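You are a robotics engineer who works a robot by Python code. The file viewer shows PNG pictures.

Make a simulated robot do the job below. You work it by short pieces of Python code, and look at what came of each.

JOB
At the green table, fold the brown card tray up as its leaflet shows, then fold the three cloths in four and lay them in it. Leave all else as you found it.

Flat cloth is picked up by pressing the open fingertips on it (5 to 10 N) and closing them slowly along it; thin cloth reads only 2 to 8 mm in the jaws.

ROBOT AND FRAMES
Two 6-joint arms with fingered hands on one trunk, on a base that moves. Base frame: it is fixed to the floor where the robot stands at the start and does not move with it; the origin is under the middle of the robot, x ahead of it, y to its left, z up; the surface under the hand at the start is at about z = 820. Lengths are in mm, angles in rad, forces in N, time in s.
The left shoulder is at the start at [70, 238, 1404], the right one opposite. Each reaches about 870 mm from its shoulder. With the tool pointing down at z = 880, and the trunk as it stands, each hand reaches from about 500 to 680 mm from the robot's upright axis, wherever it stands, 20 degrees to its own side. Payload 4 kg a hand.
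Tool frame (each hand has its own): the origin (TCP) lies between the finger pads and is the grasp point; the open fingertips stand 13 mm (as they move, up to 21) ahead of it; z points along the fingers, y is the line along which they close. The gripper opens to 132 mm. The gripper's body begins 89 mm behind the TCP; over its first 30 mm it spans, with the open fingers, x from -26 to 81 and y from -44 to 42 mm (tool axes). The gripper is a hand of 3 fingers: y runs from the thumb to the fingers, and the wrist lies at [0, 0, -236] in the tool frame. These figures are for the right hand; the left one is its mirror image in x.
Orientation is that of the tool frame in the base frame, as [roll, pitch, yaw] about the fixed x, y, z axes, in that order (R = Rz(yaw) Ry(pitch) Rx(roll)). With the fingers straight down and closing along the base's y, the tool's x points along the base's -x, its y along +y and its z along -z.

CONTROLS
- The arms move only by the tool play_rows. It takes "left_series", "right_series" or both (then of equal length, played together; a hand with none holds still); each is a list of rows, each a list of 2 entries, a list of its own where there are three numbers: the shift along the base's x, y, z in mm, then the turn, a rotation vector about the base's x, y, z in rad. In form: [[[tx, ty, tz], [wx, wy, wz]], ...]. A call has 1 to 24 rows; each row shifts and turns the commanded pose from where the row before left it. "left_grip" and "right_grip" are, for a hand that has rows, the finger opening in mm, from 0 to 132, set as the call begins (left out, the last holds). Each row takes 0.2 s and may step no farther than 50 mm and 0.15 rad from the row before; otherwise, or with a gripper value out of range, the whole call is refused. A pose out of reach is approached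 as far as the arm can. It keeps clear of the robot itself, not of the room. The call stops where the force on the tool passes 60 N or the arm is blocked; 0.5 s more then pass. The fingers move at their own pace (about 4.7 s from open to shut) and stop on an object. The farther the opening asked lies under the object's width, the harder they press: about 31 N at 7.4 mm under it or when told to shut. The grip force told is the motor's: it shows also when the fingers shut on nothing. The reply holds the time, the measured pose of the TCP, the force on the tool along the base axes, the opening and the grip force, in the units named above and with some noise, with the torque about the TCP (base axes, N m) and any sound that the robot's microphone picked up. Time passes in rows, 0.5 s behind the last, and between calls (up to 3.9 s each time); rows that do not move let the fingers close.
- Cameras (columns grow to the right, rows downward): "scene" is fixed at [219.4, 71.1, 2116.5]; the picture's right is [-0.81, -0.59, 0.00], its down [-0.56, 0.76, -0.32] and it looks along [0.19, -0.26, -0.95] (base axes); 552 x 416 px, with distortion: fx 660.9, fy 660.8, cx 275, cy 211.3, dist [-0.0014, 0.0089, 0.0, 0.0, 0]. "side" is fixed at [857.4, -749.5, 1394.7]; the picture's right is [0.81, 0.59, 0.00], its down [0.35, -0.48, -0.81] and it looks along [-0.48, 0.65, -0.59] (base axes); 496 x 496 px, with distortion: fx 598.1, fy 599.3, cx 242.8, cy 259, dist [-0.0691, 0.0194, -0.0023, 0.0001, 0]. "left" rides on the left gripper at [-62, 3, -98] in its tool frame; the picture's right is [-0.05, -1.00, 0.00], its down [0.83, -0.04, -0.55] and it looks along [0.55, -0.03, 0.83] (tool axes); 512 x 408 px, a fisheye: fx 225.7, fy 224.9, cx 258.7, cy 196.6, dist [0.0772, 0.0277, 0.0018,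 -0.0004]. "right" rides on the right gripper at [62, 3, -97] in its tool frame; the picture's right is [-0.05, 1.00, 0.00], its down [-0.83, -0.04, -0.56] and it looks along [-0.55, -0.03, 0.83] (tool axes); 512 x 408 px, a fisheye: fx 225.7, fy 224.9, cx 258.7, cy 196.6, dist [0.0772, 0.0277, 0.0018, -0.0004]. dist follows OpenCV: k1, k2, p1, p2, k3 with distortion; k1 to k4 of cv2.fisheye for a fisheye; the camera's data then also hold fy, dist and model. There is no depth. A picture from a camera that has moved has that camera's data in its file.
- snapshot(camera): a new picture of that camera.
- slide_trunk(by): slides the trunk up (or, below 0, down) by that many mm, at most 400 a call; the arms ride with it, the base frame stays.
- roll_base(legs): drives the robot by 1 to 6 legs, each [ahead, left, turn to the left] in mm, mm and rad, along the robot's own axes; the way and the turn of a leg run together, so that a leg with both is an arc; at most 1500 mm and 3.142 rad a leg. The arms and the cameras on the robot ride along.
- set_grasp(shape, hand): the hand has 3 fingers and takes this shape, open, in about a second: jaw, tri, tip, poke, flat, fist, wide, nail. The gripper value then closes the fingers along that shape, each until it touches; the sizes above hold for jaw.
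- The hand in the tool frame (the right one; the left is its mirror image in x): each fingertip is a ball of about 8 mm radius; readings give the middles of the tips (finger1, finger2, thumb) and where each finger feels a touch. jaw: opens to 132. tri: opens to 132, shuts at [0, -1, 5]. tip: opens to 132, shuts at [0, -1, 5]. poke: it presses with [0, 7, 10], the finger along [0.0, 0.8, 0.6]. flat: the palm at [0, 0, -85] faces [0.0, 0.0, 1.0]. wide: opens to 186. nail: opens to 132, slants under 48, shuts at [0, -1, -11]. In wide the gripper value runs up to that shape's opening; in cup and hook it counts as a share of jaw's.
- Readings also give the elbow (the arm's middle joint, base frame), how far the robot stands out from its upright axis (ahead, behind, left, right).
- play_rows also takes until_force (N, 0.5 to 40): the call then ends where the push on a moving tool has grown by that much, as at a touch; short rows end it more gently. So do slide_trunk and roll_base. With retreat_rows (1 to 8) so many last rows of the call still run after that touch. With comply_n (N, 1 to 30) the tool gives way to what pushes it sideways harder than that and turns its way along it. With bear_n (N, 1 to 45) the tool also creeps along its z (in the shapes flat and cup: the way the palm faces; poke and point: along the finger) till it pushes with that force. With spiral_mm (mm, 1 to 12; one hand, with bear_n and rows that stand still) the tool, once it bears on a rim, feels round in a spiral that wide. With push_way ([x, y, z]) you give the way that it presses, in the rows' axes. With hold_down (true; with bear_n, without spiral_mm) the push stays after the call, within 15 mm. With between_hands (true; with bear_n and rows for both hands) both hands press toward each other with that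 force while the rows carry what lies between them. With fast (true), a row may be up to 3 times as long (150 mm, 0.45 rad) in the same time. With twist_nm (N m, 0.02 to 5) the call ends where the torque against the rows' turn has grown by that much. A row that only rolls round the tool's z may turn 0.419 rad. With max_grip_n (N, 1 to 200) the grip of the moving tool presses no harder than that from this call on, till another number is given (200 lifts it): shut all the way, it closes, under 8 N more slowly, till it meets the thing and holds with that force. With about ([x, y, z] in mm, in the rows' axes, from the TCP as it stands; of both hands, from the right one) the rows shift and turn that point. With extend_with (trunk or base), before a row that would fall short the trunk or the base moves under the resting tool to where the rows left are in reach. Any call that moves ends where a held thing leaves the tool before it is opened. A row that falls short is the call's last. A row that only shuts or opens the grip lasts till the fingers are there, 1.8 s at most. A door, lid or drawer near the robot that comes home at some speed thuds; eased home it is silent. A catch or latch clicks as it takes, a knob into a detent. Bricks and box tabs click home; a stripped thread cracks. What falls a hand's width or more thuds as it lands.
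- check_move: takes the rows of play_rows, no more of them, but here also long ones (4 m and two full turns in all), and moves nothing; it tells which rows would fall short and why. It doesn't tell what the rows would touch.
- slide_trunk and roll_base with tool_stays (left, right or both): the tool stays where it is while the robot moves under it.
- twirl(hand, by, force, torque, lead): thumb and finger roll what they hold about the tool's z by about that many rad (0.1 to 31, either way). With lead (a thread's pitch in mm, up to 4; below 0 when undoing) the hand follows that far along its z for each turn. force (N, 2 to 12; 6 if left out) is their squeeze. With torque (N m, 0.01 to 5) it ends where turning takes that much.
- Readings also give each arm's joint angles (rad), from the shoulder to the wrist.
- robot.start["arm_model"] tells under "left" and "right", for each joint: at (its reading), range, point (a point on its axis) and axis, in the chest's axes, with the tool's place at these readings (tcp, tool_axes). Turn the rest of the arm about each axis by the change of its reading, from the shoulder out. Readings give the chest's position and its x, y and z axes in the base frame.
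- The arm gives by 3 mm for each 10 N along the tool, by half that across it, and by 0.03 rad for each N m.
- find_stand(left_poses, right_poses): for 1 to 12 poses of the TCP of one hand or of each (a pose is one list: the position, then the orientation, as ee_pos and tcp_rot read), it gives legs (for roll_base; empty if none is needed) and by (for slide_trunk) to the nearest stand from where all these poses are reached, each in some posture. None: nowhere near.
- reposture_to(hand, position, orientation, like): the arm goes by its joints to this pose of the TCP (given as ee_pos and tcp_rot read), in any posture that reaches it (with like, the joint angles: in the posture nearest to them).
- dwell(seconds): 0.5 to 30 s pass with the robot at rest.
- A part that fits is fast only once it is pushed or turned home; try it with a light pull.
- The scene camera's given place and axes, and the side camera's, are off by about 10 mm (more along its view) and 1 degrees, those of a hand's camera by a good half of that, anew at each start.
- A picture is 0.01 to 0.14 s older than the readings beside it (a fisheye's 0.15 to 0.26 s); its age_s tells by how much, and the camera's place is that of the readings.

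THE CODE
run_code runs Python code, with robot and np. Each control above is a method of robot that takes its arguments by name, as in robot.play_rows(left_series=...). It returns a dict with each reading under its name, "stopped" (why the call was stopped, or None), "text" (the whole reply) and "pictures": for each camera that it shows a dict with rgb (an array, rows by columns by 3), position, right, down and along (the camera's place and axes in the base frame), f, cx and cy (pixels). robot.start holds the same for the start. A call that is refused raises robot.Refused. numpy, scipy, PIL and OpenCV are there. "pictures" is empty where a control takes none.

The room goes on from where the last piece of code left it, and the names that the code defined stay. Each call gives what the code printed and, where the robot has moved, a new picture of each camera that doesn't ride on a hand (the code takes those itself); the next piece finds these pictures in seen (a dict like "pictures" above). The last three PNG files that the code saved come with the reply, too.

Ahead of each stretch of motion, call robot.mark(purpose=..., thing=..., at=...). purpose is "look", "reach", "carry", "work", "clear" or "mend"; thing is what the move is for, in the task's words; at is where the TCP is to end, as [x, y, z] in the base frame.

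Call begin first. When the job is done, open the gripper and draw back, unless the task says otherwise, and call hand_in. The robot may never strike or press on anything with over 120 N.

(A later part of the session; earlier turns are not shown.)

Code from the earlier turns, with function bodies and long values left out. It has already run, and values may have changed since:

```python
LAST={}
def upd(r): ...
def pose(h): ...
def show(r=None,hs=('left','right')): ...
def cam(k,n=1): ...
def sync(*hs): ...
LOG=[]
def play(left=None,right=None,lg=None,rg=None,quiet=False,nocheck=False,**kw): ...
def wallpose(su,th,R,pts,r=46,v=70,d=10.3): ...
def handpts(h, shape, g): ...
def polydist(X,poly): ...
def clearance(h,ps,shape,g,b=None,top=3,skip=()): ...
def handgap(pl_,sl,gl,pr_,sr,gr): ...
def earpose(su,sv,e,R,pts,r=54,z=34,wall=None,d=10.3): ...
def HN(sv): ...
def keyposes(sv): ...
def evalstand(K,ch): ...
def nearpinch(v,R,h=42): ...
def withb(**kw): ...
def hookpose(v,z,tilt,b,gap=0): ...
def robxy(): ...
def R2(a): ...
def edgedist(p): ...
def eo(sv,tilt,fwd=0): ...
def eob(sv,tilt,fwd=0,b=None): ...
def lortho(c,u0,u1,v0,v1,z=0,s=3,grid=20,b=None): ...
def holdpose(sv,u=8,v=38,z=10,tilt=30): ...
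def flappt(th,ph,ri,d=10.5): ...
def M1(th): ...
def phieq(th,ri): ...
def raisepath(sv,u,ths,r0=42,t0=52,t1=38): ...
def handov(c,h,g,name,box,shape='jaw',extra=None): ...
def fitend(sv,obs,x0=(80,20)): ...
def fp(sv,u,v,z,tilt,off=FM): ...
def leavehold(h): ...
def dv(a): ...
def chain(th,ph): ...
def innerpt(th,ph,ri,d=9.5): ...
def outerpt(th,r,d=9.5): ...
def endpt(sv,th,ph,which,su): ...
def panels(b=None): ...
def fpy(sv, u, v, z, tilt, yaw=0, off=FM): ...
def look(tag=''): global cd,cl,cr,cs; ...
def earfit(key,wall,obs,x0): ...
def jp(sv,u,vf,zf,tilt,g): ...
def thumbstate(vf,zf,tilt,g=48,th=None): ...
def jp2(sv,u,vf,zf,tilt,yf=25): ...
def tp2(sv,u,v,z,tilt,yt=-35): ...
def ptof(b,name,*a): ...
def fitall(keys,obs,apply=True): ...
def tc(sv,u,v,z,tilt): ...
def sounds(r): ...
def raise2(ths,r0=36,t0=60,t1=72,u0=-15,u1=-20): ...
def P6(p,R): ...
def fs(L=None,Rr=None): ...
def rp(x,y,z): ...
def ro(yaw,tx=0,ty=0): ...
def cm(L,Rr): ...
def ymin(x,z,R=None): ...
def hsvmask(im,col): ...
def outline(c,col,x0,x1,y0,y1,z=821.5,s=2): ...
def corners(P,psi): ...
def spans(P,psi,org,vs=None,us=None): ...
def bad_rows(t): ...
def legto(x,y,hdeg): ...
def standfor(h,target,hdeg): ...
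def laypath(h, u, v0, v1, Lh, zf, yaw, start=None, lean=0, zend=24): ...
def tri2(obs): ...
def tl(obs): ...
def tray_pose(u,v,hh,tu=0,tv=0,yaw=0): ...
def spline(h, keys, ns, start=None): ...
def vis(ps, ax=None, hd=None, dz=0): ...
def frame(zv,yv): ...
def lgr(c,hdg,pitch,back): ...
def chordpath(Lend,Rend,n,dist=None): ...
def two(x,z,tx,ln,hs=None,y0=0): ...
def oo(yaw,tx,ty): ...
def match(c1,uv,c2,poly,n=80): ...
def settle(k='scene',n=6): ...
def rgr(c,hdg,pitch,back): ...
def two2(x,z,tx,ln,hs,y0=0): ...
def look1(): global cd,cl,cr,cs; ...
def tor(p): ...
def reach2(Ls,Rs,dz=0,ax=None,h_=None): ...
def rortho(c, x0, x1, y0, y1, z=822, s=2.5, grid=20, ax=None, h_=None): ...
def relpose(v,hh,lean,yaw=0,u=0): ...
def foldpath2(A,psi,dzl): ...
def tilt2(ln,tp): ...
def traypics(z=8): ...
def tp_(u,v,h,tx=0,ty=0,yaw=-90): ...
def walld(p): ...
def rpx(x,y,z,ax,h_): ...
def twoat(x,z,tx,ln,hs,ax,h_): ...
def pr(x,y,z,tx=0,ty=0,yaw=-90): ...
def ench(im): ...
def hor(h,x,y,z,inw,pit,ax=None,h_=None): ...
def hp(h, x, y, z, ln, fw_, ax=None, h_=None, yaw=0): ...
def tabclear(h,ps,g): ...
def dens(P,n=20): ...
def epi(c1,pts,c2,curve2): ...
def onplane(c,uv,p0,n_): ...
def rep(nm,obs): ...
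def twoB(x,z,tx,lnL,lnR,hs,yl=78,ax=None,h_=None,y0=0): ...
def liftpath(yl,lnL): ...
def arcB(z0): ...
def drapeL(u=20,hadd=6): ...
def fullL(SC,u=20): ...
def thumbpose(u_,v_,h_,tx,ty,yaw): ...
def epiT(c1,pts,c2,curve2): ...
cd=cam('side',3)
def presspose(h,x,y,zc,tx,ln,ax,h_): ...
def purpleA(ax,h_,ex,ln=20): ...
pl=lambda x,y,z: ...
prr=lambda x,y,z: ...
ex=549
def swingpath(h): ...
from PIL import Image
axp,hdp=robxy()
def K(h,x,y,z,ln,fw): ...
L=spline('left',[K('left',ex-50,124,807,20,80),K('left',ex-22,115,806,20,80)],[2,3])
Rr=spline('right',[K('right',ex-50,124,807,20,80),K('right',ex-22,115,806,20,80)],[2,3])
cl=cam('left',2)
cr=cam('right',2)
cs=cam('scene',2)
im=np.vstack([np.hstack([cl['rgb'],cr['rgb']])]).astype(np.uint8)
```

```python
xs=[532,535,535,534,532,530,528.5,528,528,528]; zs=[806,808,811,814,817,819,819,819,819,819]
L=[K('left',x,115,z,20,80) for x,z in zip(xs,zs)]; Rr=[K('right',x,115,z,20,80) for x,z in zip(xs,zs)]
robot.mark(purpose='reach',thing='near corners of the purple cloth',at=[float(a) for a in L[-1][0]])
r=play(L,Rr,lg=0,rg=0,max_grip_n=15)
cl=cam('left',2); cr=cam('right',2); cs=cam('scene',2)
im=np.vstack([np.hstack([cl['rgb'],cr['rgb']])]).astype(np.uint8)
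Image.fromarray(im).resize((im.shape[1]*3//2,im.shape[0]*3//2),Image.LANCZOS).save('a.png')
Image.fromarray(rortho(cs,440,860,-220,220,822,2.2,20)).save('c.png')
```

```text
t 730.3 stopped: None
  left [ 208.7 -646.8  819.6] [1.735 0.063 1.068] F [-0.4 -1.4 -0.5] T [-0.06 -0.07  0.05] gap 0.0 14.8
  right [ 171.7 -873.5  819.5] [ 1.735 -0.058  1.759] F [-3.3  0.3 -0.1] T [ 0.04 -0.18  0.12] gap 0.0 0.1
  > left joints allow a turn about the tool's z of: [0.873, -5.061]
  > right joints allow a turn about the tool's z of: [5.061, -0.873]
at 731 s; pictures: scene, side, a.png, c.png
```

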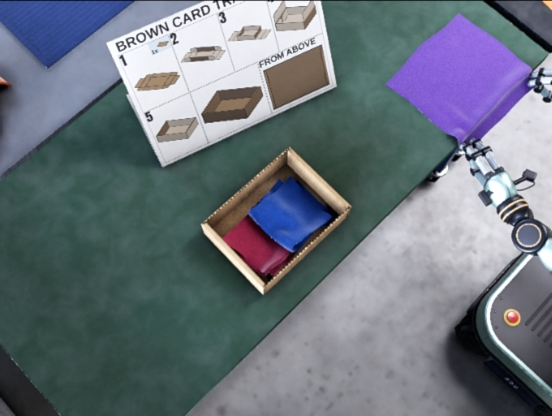

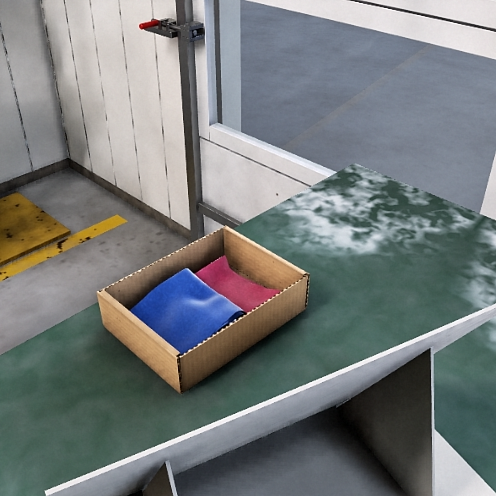

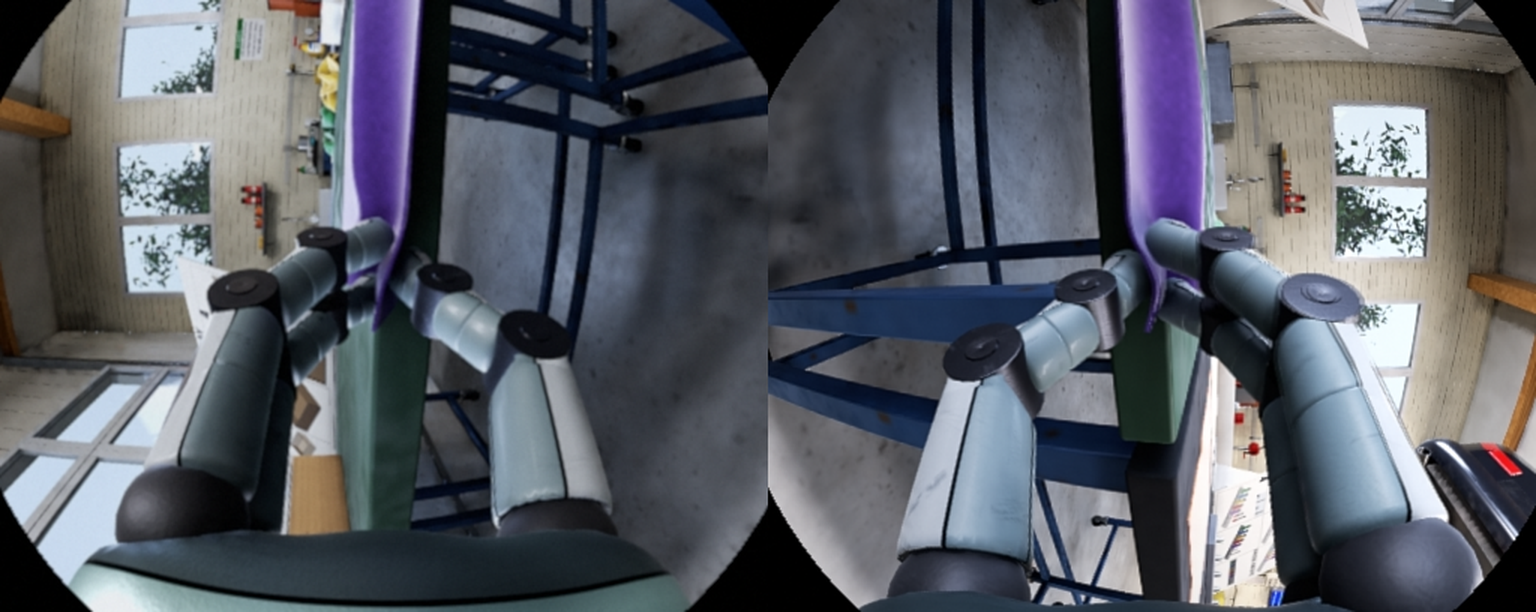

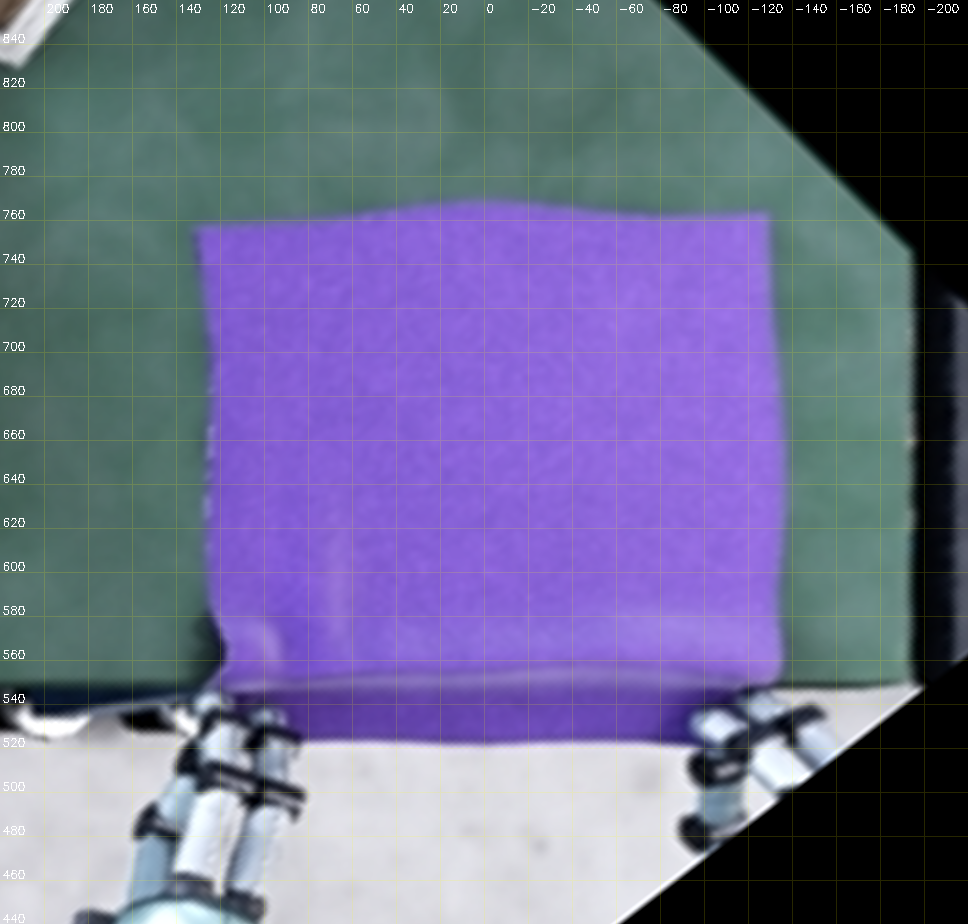

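```python
print(LOG[-1][:1300])
cl=cam('left',3); cr=cam('right',3)
a=cl['rgb'][90:250,180:340].astype(np.uint8); b=cr['rgb'][90:250,180:340].astype(np.uint8)
Image.fromarray(np.hstack([a,b])).resize((1600,800),Image.LANCZOS).save('a.png')
cs=cam('scene',3)
Image.fromarray(cs['rgb'][0:170,370:552].astype(np.uint8)).resize((182*6,170*6),Image.LANCZOS).save('b.png')
```

```text
time_s: 730.3
left_ee_pos: [208.7, -646.8, 819.6]
left_tcp_rot: [1.735, 0.063, 1.068]
left_contact_force: [-0.4, -1.4, -0.5]
left_mean force: [-0.3, -0.84, -0.45]
left_ft_torque: [-0.06, -0.07, 0.05]
left_finger_gap: 0.0
left_finger_force: 14.8
left_shape: jaw
left_fingertips: [[-11.5, 4.9, 6.6], [12.2, 4.5, 5.5], [-0.6, -7.6, 5.4]]
left_joint angles: [-0.241, -0.113, 0.0, 1.447, 1.953, -0.384, -2.098]
left_elbow: [-274.0, -480.0, 999.1]
right_ee_pos: [171.7, -873.5, 819.5]
right_tcp_rot: [1.735, -0.058, 1.759]
right_contact_force: [-3.3, 0.3, -0.1]
right_mean force: [-2.89, -0.28, -0.1]
right_ft_torque: [0.04, -0.18, 0.12]
right_finger_gap: 0.0
right_finger_force: 0.1
right_shape: jaw
right_fingertips: [[11.9, 6.2, 5.9], [-11.9, 5.5, 7.0], [0.6, -8.8, 5.4]]
right_joint angles: [-0.244, -0.101, 0.0, 1.449, 1.962, -0.387, -2.1]
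right_elbow: [-339.0, -882.0, 999.0]
left joints allow a turn about the tool's z of: [0.873, -5.061]
right joints allow a turn about the tool's z of: [5.061, -0.873]
trunk travel left (down, up): [-761.0, 179.0]
robot x, y, heading: [-330.0, -676.6, -0.159]
stands out: [550.0, 260.0, 300.0, 300.0]
chest position: [-327.8, -675.3, 1315.1]
chest axes: [[0.9875, -0.1573, -0.0006], [0.1573, 0.9875, 0.0], [0.0006, -0.0001, 1.0]]
at 731 s; pictures: a.png, b.png
```

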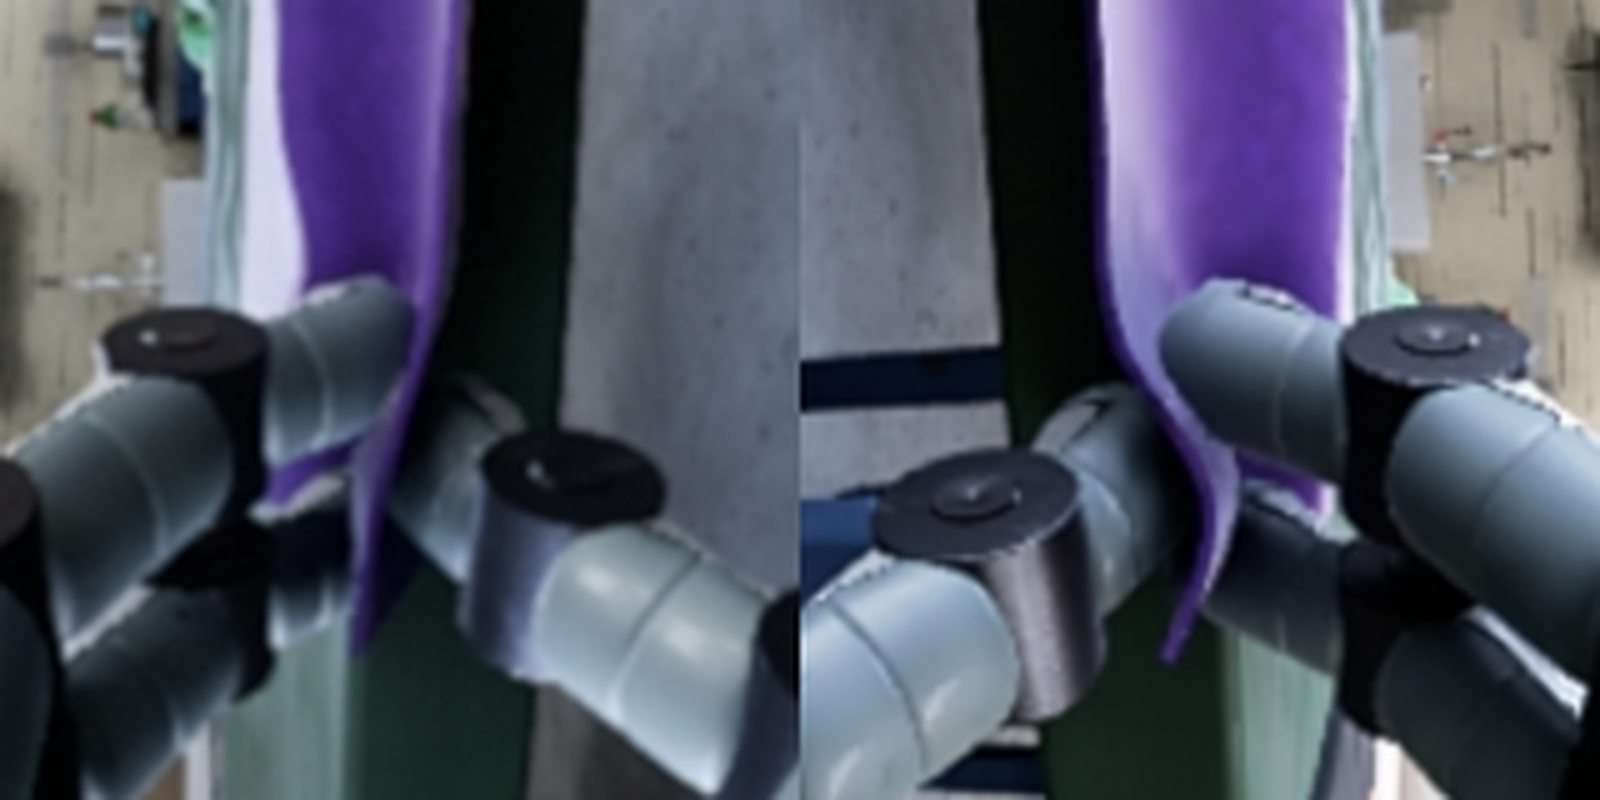

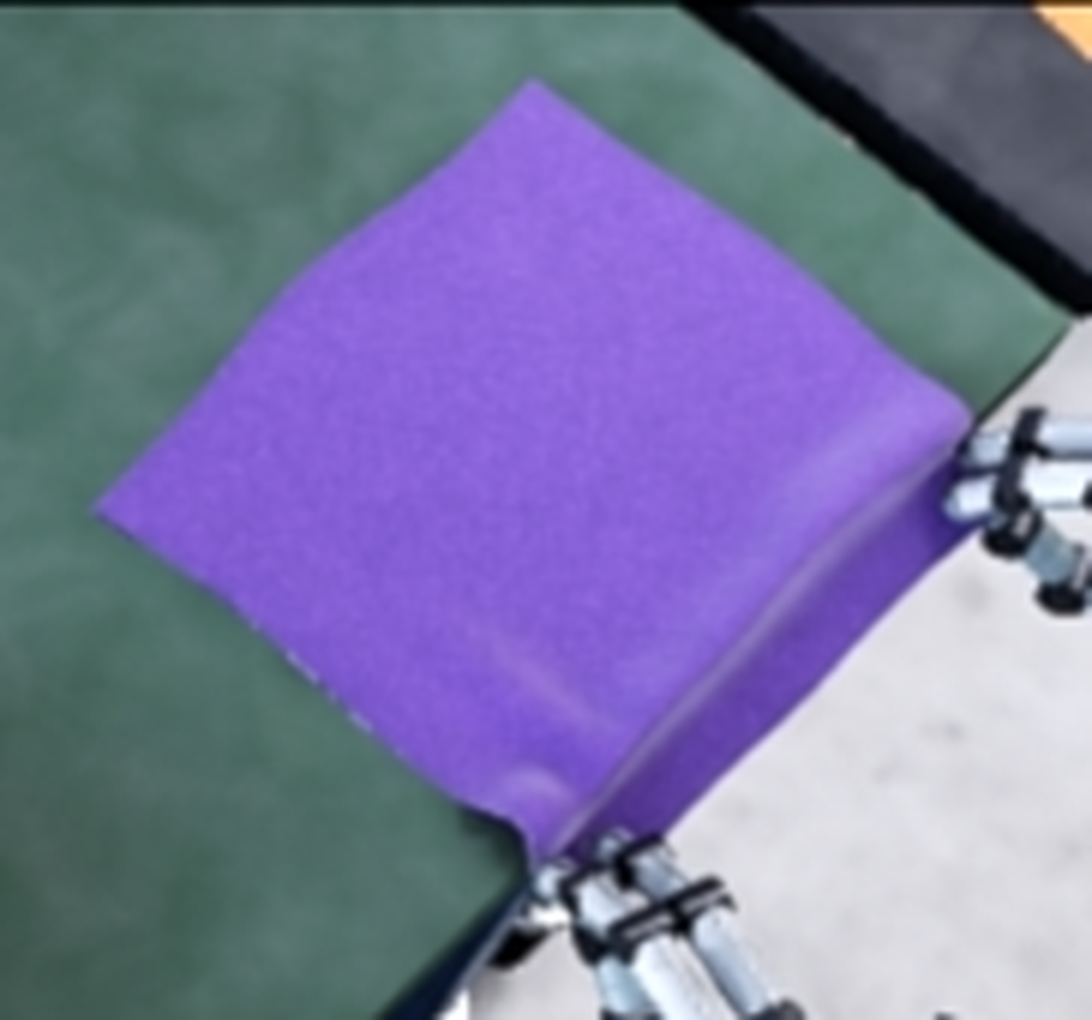

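```python
def KK(h,x,y,z,ln,fw): return hp(h,x,(y if h=='left' else -y),z,ln,fw,axp,hdp)   # fixed frame of this stand
keys1=[(533,114,838,20,74),(545,114,865,20,60),(563,114,888,20,42),(579,114,899,20,22),(584,114,901,20,8)]
L1=spline('left',[KK('left',*k) for k in keys1],[2,2,3,3,2]); R1=spline('right',[KK('right',*k) for k in keys1],[2,2,3,3,2])
print(bad_rows(cm(L1,R1)))
for roll in (110,140):
  ax2=axp+R2(hdp)@np.array([roll,0])
  for fwe in (5,0,-8,-15):
    keys2=[(584+roll,114,901,20,8),(712,114,885,20,4),(725,114,865,20,fwe),(732,114,848,20,fwe),(745,114,846,20,fwe),(765,114,848,20,9),(785,114,865,20,18),(795,114,900,20,24)]
    print(roll,fwe,reach2([KK('left',*k) for k in keys2],[KK('right',*k) for k in keys2],0,ax2,hdp))
print(edgedist(np.r_[axp+R2(hdp)@np.array([140,0]),0]) )
# wrist clearance to the leaflet's corner
for k in [(795,114,900,20,24),(732,114,848,20,0)]:
    p,R=KK('left',*k); w=p+R@np.array([0,0,-236]); print(w,tor(w),tor([610,-642,1065]),tor([525,-600,822]))
```

```text
{'left': ([], ''), 'right': ([], '')}
110 5 {'left': ([], ''), 'right': ([], '')}
110 0 {'left': ([], ''), 'right': ([], '')}
110 -8 {'left': ([5], 'the arm is stretched'), 'right': ([5], 'the arm is stretched')}
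110 -15 {'left': ([4, 5, 6], 'the arm is stretched'), 'right': ([4, 5, 6], 'the arm is stretched')}
140 5 {'left': ([], ''), 'right': ([], '')}
140 0 {'left': ([], ''), 'right': ([], '')}
140 -8 {'left': ([], ''), 'right': ([], '')}
140 -15 {'left': ([5], 'the arm is stretched'), 'right': ([5], 'the arm is stretched')}
-407.7793754482289
[ 396.738 -595.931 1102.595] [ 704.8  194.7 1102.6] [ 922.7  183.  1065. ] [832.1 211.  822. ]
[ 423.596 -600.238 1069.767] [ 732.   194.7 1069.8] [ 922.7  183.  1065. ] [832.1 211.  822. ]
at 731 s; pictures: scene, side
```

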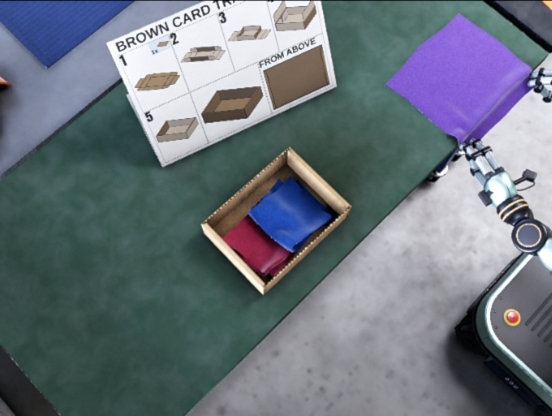

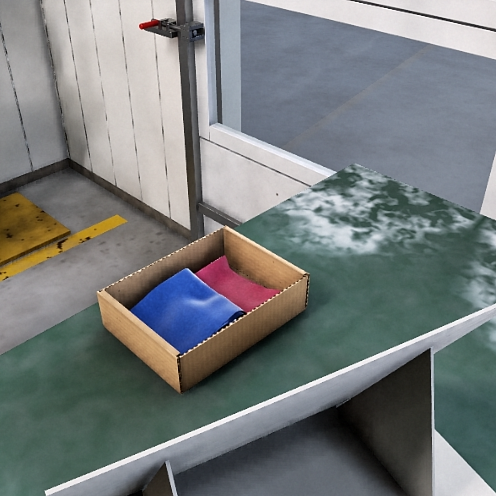

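```python
for roll in (160,185):
  ax2=axp+R2(hdp)@np.array([roll,0])
  for ln in (20,30):
   for fwe in (-15,-25,-35):
    keys2=[(700,114,898,20,25),(708,114,890,ln,10),(720,114,872,ln,fwe/2),(730,114,853,ln,fwe),(737,114,846,ln,fwe),(755,114,850,ln,fwe*0.7),(775,114,865,ln,0),(785,114,900,20,15)]
    print(roll,ln,fwe,reach2([KK('left',*k) for k in keys2],[KK('right',*k) for k in keys2],0,ax2,hdp))
```

```text
160 20 -15 {'left': ([1, 2], "the arm would meet the robot's body"), 'right': ([], '')}
160 20 -25 {'left': ([1, 2, 4, 5, 6], "the arm would meet the robot's body"), 'right': ([4, 5, 6], 'the arm is stretched')}
160 20 -35 {'left': ([1, 2, 4, 5, 6, 7], "the arm would meet the robot's body"), 'right': ([4, 5, 6, 7], 'the arm is stretched')}
160 30 -15 {'left': ([1], "the arm would meet the robot's body"), 'right': ([], '')}
160 30 -25 {'left': ([1, 4, 5, 6], "the arm would meet the robot's body"), 'right': ([4, 5, 6], 'the arm is stretched')}
160 30 -35 {'left': ([1, 4, 5, 6, 7], "the arm would meet the robot's body"), 'right': ([4, 5, 6, 7], 'the arm is stretched')}
185 20 -15 {'left': ([1, 2, 3, 4, 5], "the arm would meet the robot's body"), 'right': ([1], "the arm would meet the robot's body")}
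185 20 -25 {'left': ([1, 2, 3, 4, 5], "the arm would meet the robot's body"), 'right': ([1], "the arm would meet the robot's body")}
185 20 -35 {'left': ([1, 2, 3, 4, 5, 6], "the arm would meet the robot's body"), 'right': ([1, 4, 5, 6], "the arm would meet the robot's body")}
185 30 -15 {'left': ([1], "the arm would meet the robot's body"), 'right': ([1], "the arm would meet the robot's body")}
185 30 -25 {'left': ([1], "the arm would meet the robot's body"), 'right': ([1], "the arm would meet the robot's body")}
185 30 -35 {'left': ([1, 4, 5, 6], "the arm would meet the robot's body"), 'right': ([1, 4, 5, 6], "the arm would meet the robot's body")}
at 731 s; pictures: scene, side
```

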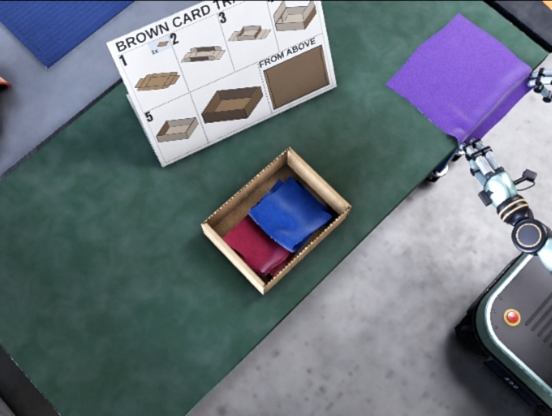

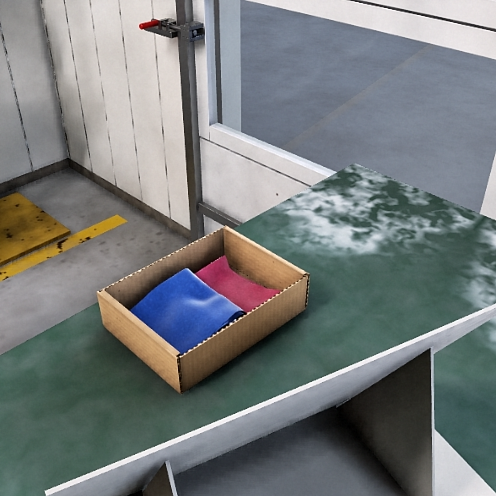

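```python
for xe,roll in ((562,135),(556,142),(566,132)):
    keys1=[(531,114,838,20,74),(538,114,864,20,60),(549,114,886,20,42),(xe-2,114,897,20,22),(xe,114,899,20,6)]
    L1=spline('left',[KK('left',*k) for k in keys1],[2,2,3,3,3]); R1=spline('right',[KK('right',*k) for k in keys1],[2,2,3,3,3])
    print(xe,bad_rows(cm(L1,R1)))
    ax2=axp+R2(hdp)@np.array([roll,0])
    for fwe in (-8,-12,-15):
        keys2=[(xe+roll,114,899,20,6),(708,114,888,20,0),(720,114,870,20,fwe/2),(730,114,853,20,fwe),(737,114,846,20,fwe),(755,114,847,20,fwe*0.4),(775,114,858,20,8),(788,114,900,20,20)]
        print('  ',roll,fwe,reach2([KK('left',*k) for k in keys2],[KK('right',*k) for k in keys2],0,ax2,hdp))
```

```text
562 {'left': ([6, 7, 8, 9, 10, 11, 12, 13], "the arm would meet the robot's body"), 'right': ([], '')}
   135 -8 {'left': ([], ''), 'right': ([], '')}
   135 -12 {'left': ([], ''), 'right': ([], '')}
   135 -15 {'left': ([5], 'the arm is stretched'), 'right': ([5], 'the arm is stretched')}
556 {'left': ([6, 7, 8, 9, 10, 11, 12, 13], "the arm would meet the robot's body"), 'right': ([], '')}
   142 -8 {'left': ([], ''), 'right': ([], '')}
   142 -12 {'left': ([], ''), 'right': ([], '')}
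   142 -15 {'left': ([], ''), 'right': ([], '')}
566 {'left': ([6, 7, 8, 9, 10, 11, 12, 13], "the arm would meet the robot's body"), 'right': ([], '')}
   132 -8 {'left': ([], ''), 'right': ([], '')}
   132 -12 {'left': ([], ''), 'right': ([], '')}
   132 -15 {'left': ([5], 'the arm is stretched'), 'right': ([5], 'the arm is stretched')}
at 731 s; pictures: scene, side
```

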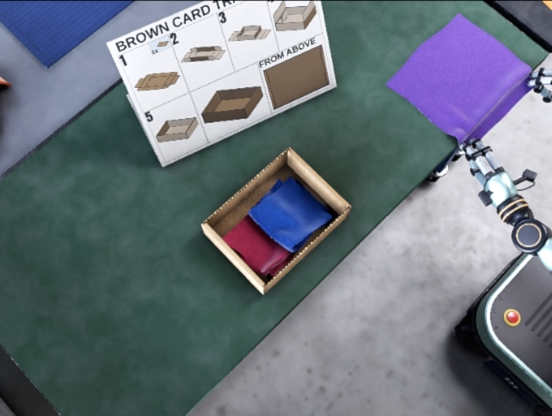

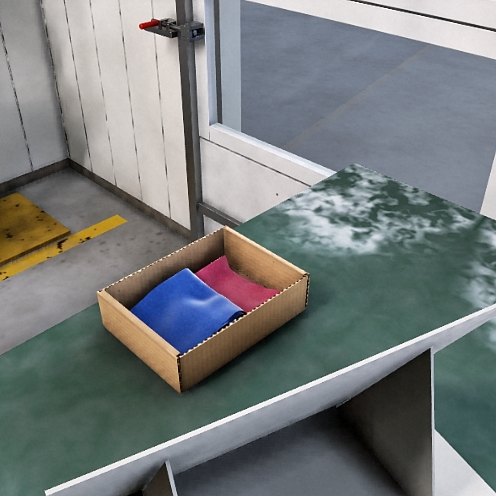

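```python
keys1=[(533,114,838,20,74),(545,114,863,20,60),(563,114,884,20,42),(577,114,892,20,22),(581,114,893,20,6)]
L1=spline('left',[KK('left',*k) for k in keys1],[2,2,3,3,3]); R1=spline('right',[KK('right',*k) for k in keys1],[2,2,3,3,3])
print(bad_rows(cm(L1,R1)))
roll=126; ax2=axp+R2(hdp)@np.array([roll,0])
for fwe in (-8,-10,-12):
    keys2=[(581+roll,114,893,20,6),(715,114,882,20,0),(722,114,868,20,fwe/2),(731,114,853,20,fwe),(738,114,846,20,fwe),(755,114,847,20,fwe*0.4),(775,114,858,20,8),(788,114,900,20,20)]
    print('  ',roll,fwe,reach2([KK('left',*k) for k in keys2],[KK('right',*k) for k in keys2],0,ax2,hdp))
```

```text
{'left': ([], ''), 'right': ([], '')}
   126 -8 {'left': ([], ''), 'right': ([], '')}
   126 -10 {'left': ([], ''), 'right': ([], '')}
   126 -12 {'left': ([6, 7, 8], 'joint 3 at its end (1 is at the shoulder)'), 'right': ([], '')}
at 731 s; pictures: scene, side
```

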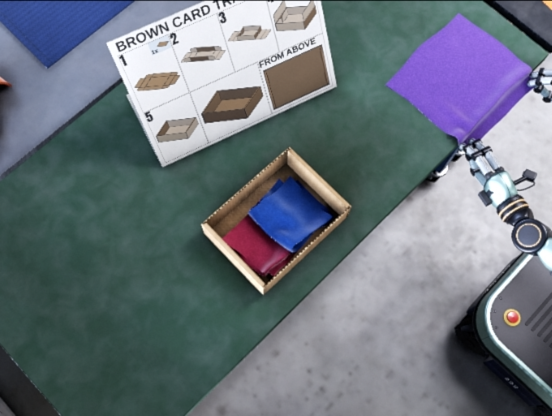

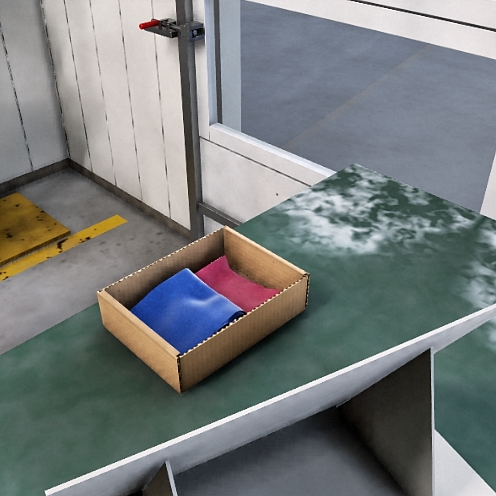

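```python
robot.mark(purpose='work',thing='purple cloth, first fold',at=[float(a) for a in L1[-1][0]])
r=play(L1,R1)
def pics3(x0=440,x1=860):
    global cl,cr,cs
    cl=cam('left',2); cr=cam('right',2); cs=cam('scene',2)
    im=np.vstack([np.hstack([cl['rgb'],cr['rgb']])]).astype(np.uint8)
    Image.fromarray(im).resize((im.shape[1]*3//2,im.shape[0]*3//2),Image.LANCZOS).save('a.png')
    Image.fromarray(rortho(cs,x0,x1,-220,220,822,2.2,20,axp,hdp)).save('c.png')
pics3()
```

```text
t 734.4 stopped: None
  left [ 260.2 -656.3  894.4] [3.032 0.344 1.374] F [-0.3 -3.2  0.1] T [ 0.08  0.02 -0.01] gap 0.0 15.1
  right [ 224.2 -880.7  894.6] [ 3.033 -0.349  1.45 ] F [ 0.2  2.2 -0.1] T [ 0.07 -0.03 -0.01] gap 0.0 15.2
  > left joints allow a turn about the tool's z of: [2.967, -2.793]
  > right joints allow a turn about the tool's z of: [2.793, -2.967]
at 734 s; pictures: scene, side, a.png, c.png
```

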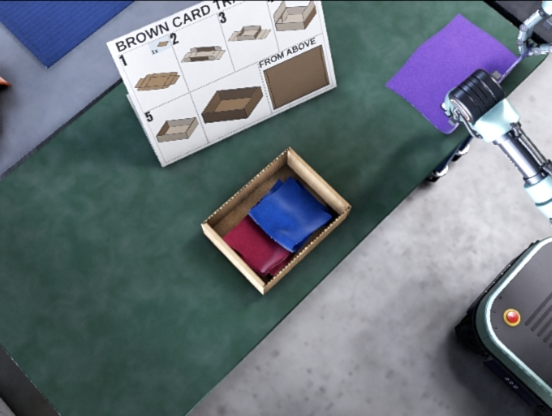

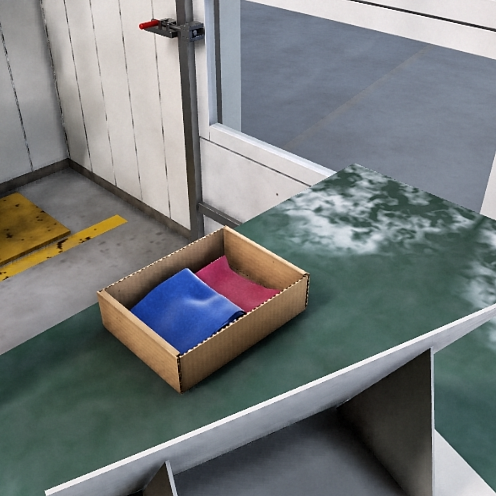

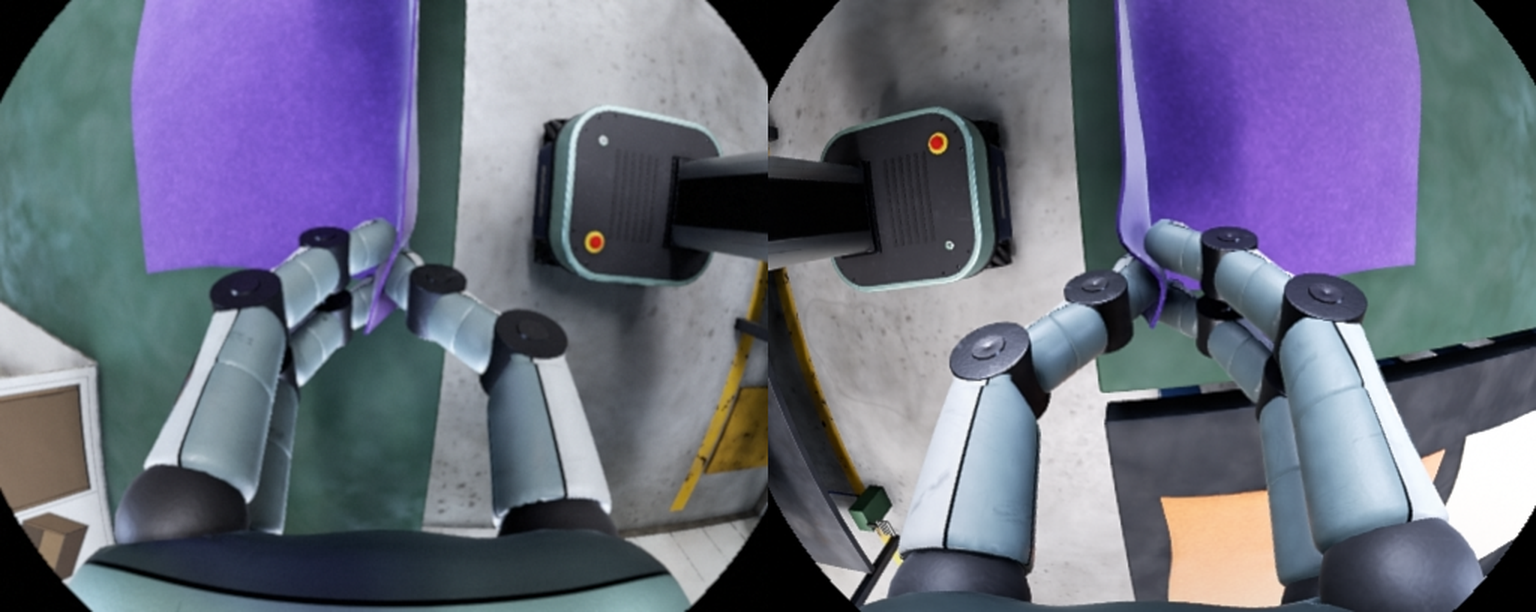

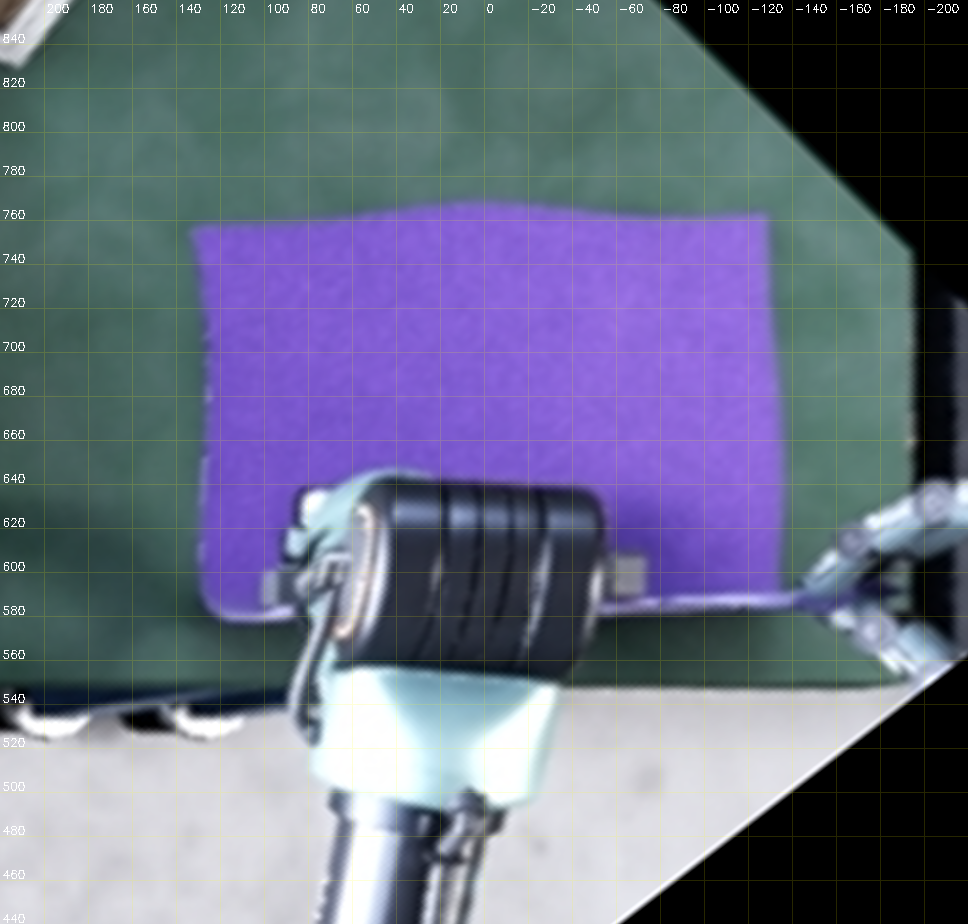

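```python
robot.mark(purpose='work',thing='purple cloth, first fold',at=[float(a) for a in KK('left',705,114,893,20,6)[0]])
r=upd(robot.roll_base(legs=[[124,0,0]],until_force=12)); sync(); show(r); print(robxy())
def tof(p): 
    p=np.asarray(p,float); return np.r_[R2(-hdp)@(p[:2]-axp),p[2]].round(1)
print(tof(pose('left')[0]),tof(pose('right')[0]))
pics3()
```

```text
t 737.3 stopped: None
  left [ 385.5 -676.4  893.2] [3.033 0.344 1.374] F [-0.1 -3.1  0. ] T [ 0.06  0.04 -0.01] gap 0.0 15.5
  right [ 349.7 -900.9  893.5] [ 3.035 -0.349  1.45 ] F [ 0.5  2.3 -0.3] T [0.08 0.   0.  ] gap 0.0 14.4
(array([-206.1, -697.1]), -0.155)
[706.4 113.5 893.2] [ 706.6 -113.9  893.5]
at 737 s; pictures: scene, side, a.png, c.png
```

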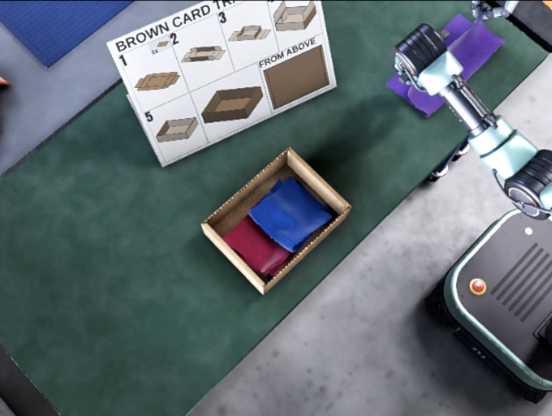

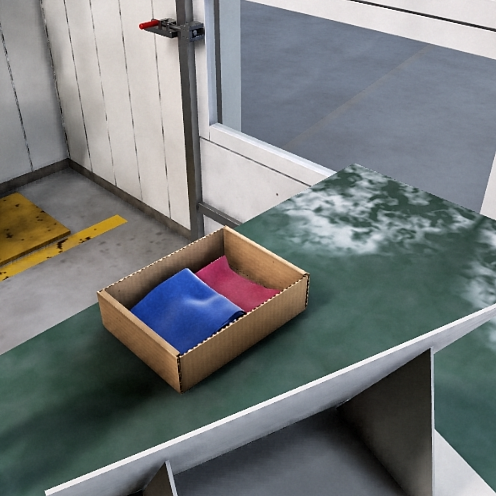

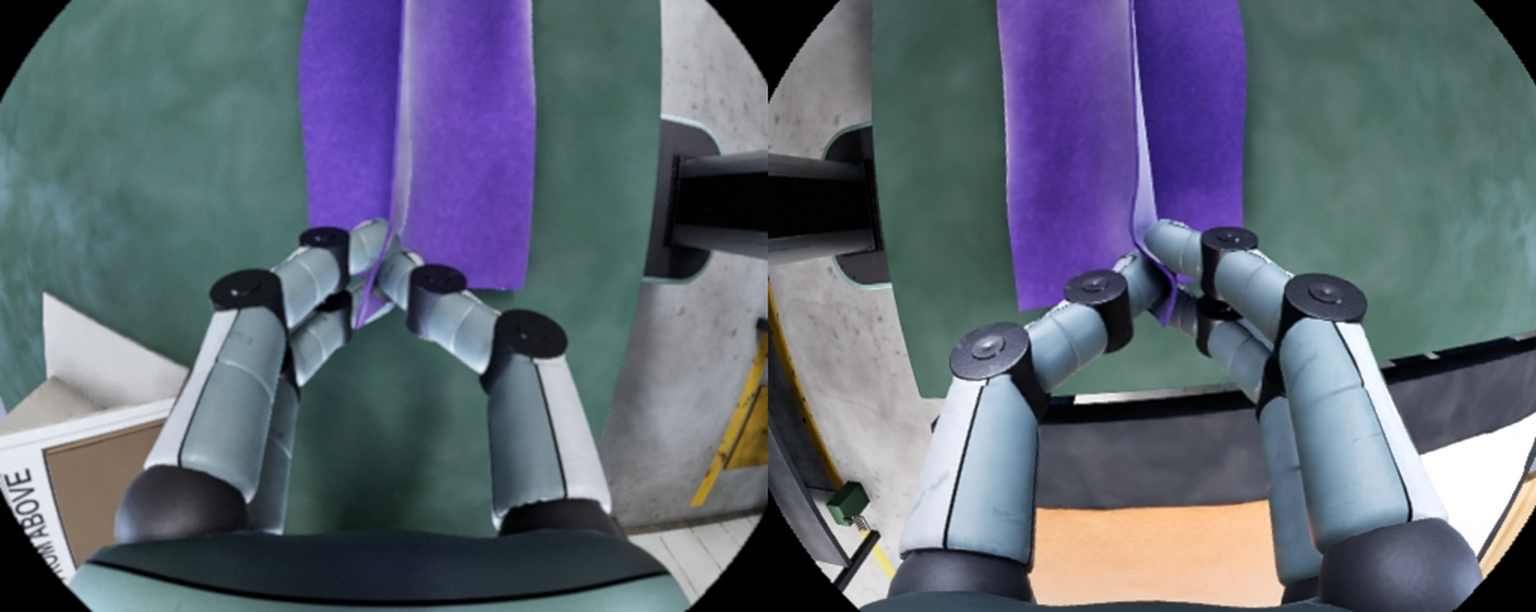

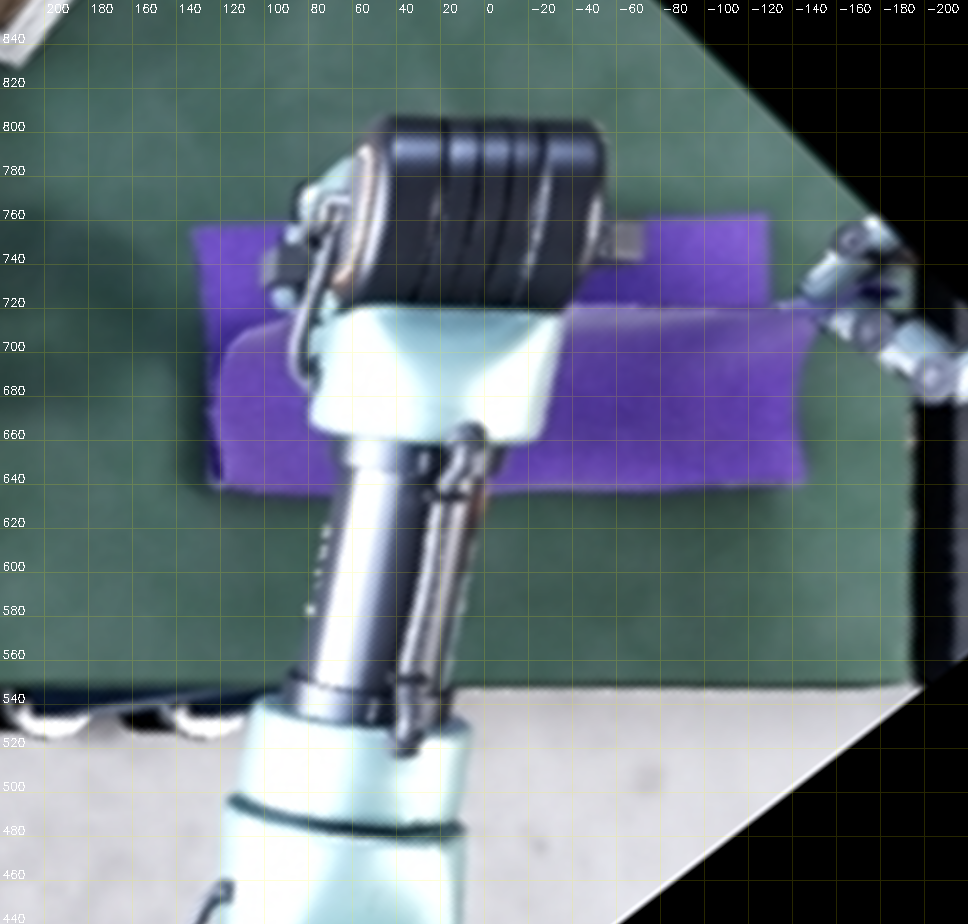

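```python
def KS(h,x,y,z,ln,fw,sk=3): return KK(h,x+(-sk if h=='left' else sk),y,z,ln,fw)
ks=[(714,113.5,881,20,1,1),(722,113.5,867,20,-4,2),(731,113.5,853,20,-8,2.5),(737,113.5,846,20,-9,2.5)]
L2=spline('left',[KS('left',*k) for k in ks],[2,2,2,2]); R2s=spline('right',[KS('right',*k) for k in ks],[2,2,2,2])
print(bad_rows(cm(L2,R2s)))
robot.mark(purpose='work',thing='purple cloth, first fold',at=[float(a) for a in L2[-1][0]])
r=play(L2,R2s)
print(tof(pose('left')[0]),tof(pose('right')[0]))
pics3()
```

```text
{'left': ([], ''), 'right': ([], '')}
t 739.3 stopped: None
  left [ 413.  -681.1  846.5] [-2.979  0.342  1.466] F [-0.1 -2.2  0.2] T [ 0.04  0.01 -0.03] gap 0.0 15.1
  right [ 382.8 -905.2  846.4] [-2.978 -0.347  1.358] F [0.5 1.5 0.1] T [0.05 0.03 0.  ] gap 0.0 15.0
  > left joints allow a turn about the tool's z of: [2.967, -2.793]
  > right joints allow a turn about the tool's z of: [2.793, -2.967]
[734.3 113.2 846.5] [ 740.  -112.9  846.4]
at 739 s; pictures: scene, side, a.png, c.png
```

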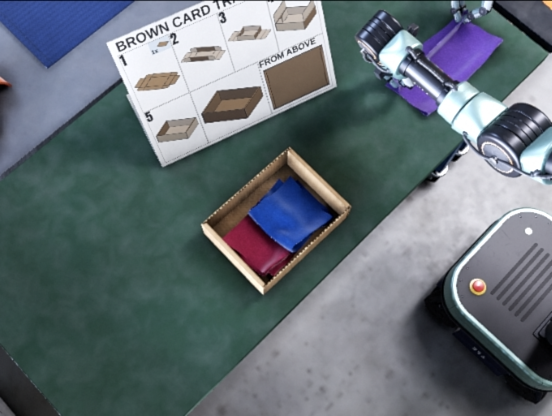

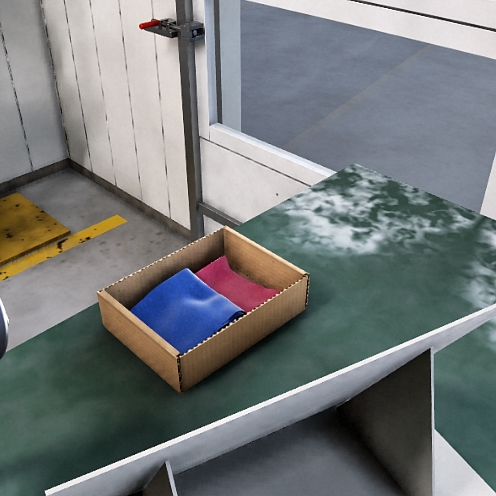

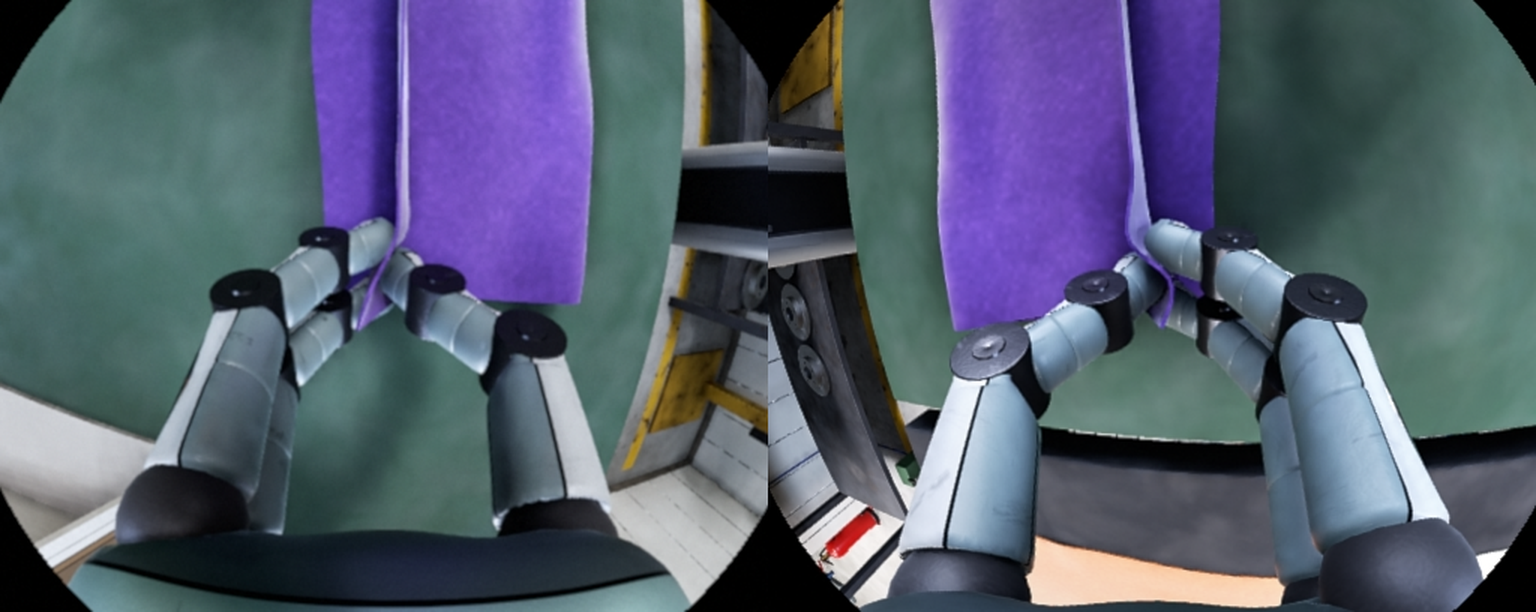

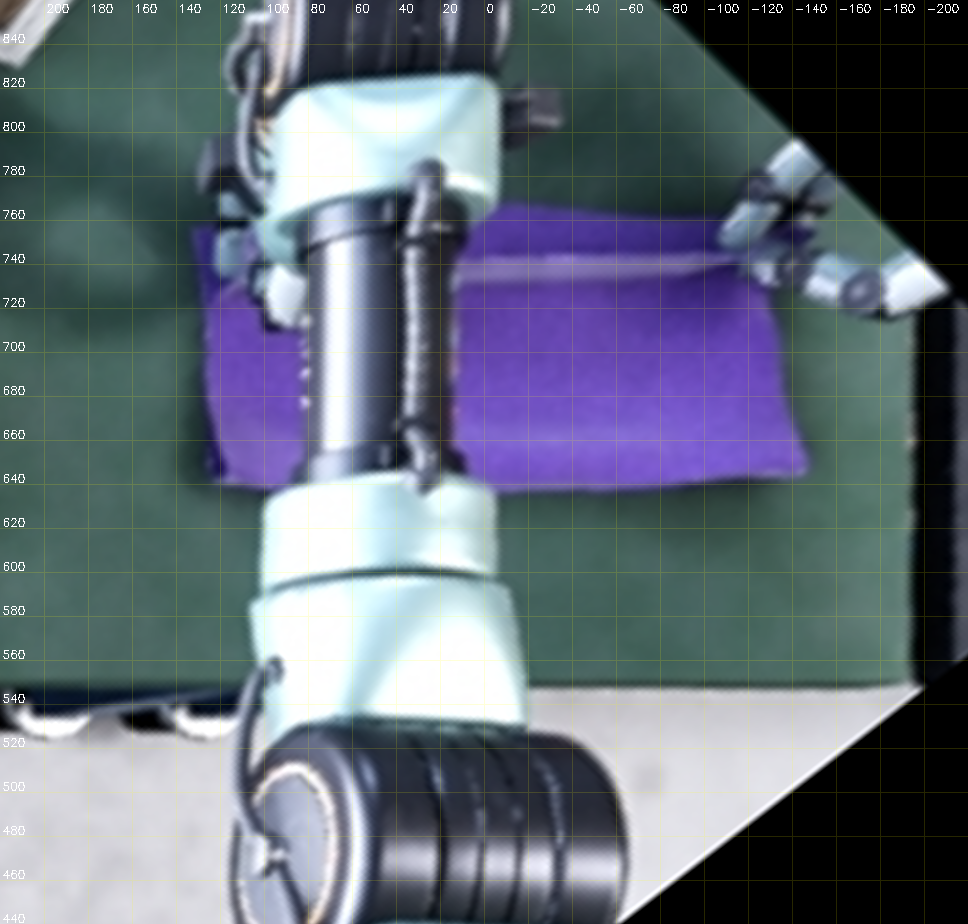

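```python
ks=[(739,113.5,846,20,-9),(742,113.5,846,20,-8),(745,113.5,846,20,-7),(749,113.5,846,20,-5),(754,113.5,846,20,-3),(760,113.5,846.5,20,0),(766,113.5,847.5,20,3),(772,114,850,20,6),(778,115,857,20,10),(782,117,872,20,14),(783,122,895,20,18),(778,132,922,20,20)]
L3=[KS('left',*k,2.5) for k in ks]; R3=[KS('right',*k,2.5) for k in ks]
print(bad_rows(cm(L3,R3)))
for p in (L3[0],L3[5],L3[8]): print(tabclear('left',p,'jaw',32) if False else '', end='')
```

```text
{'left': ([], ''), 'right': ([], '')}
at 739 s; pictures: scene, side
```

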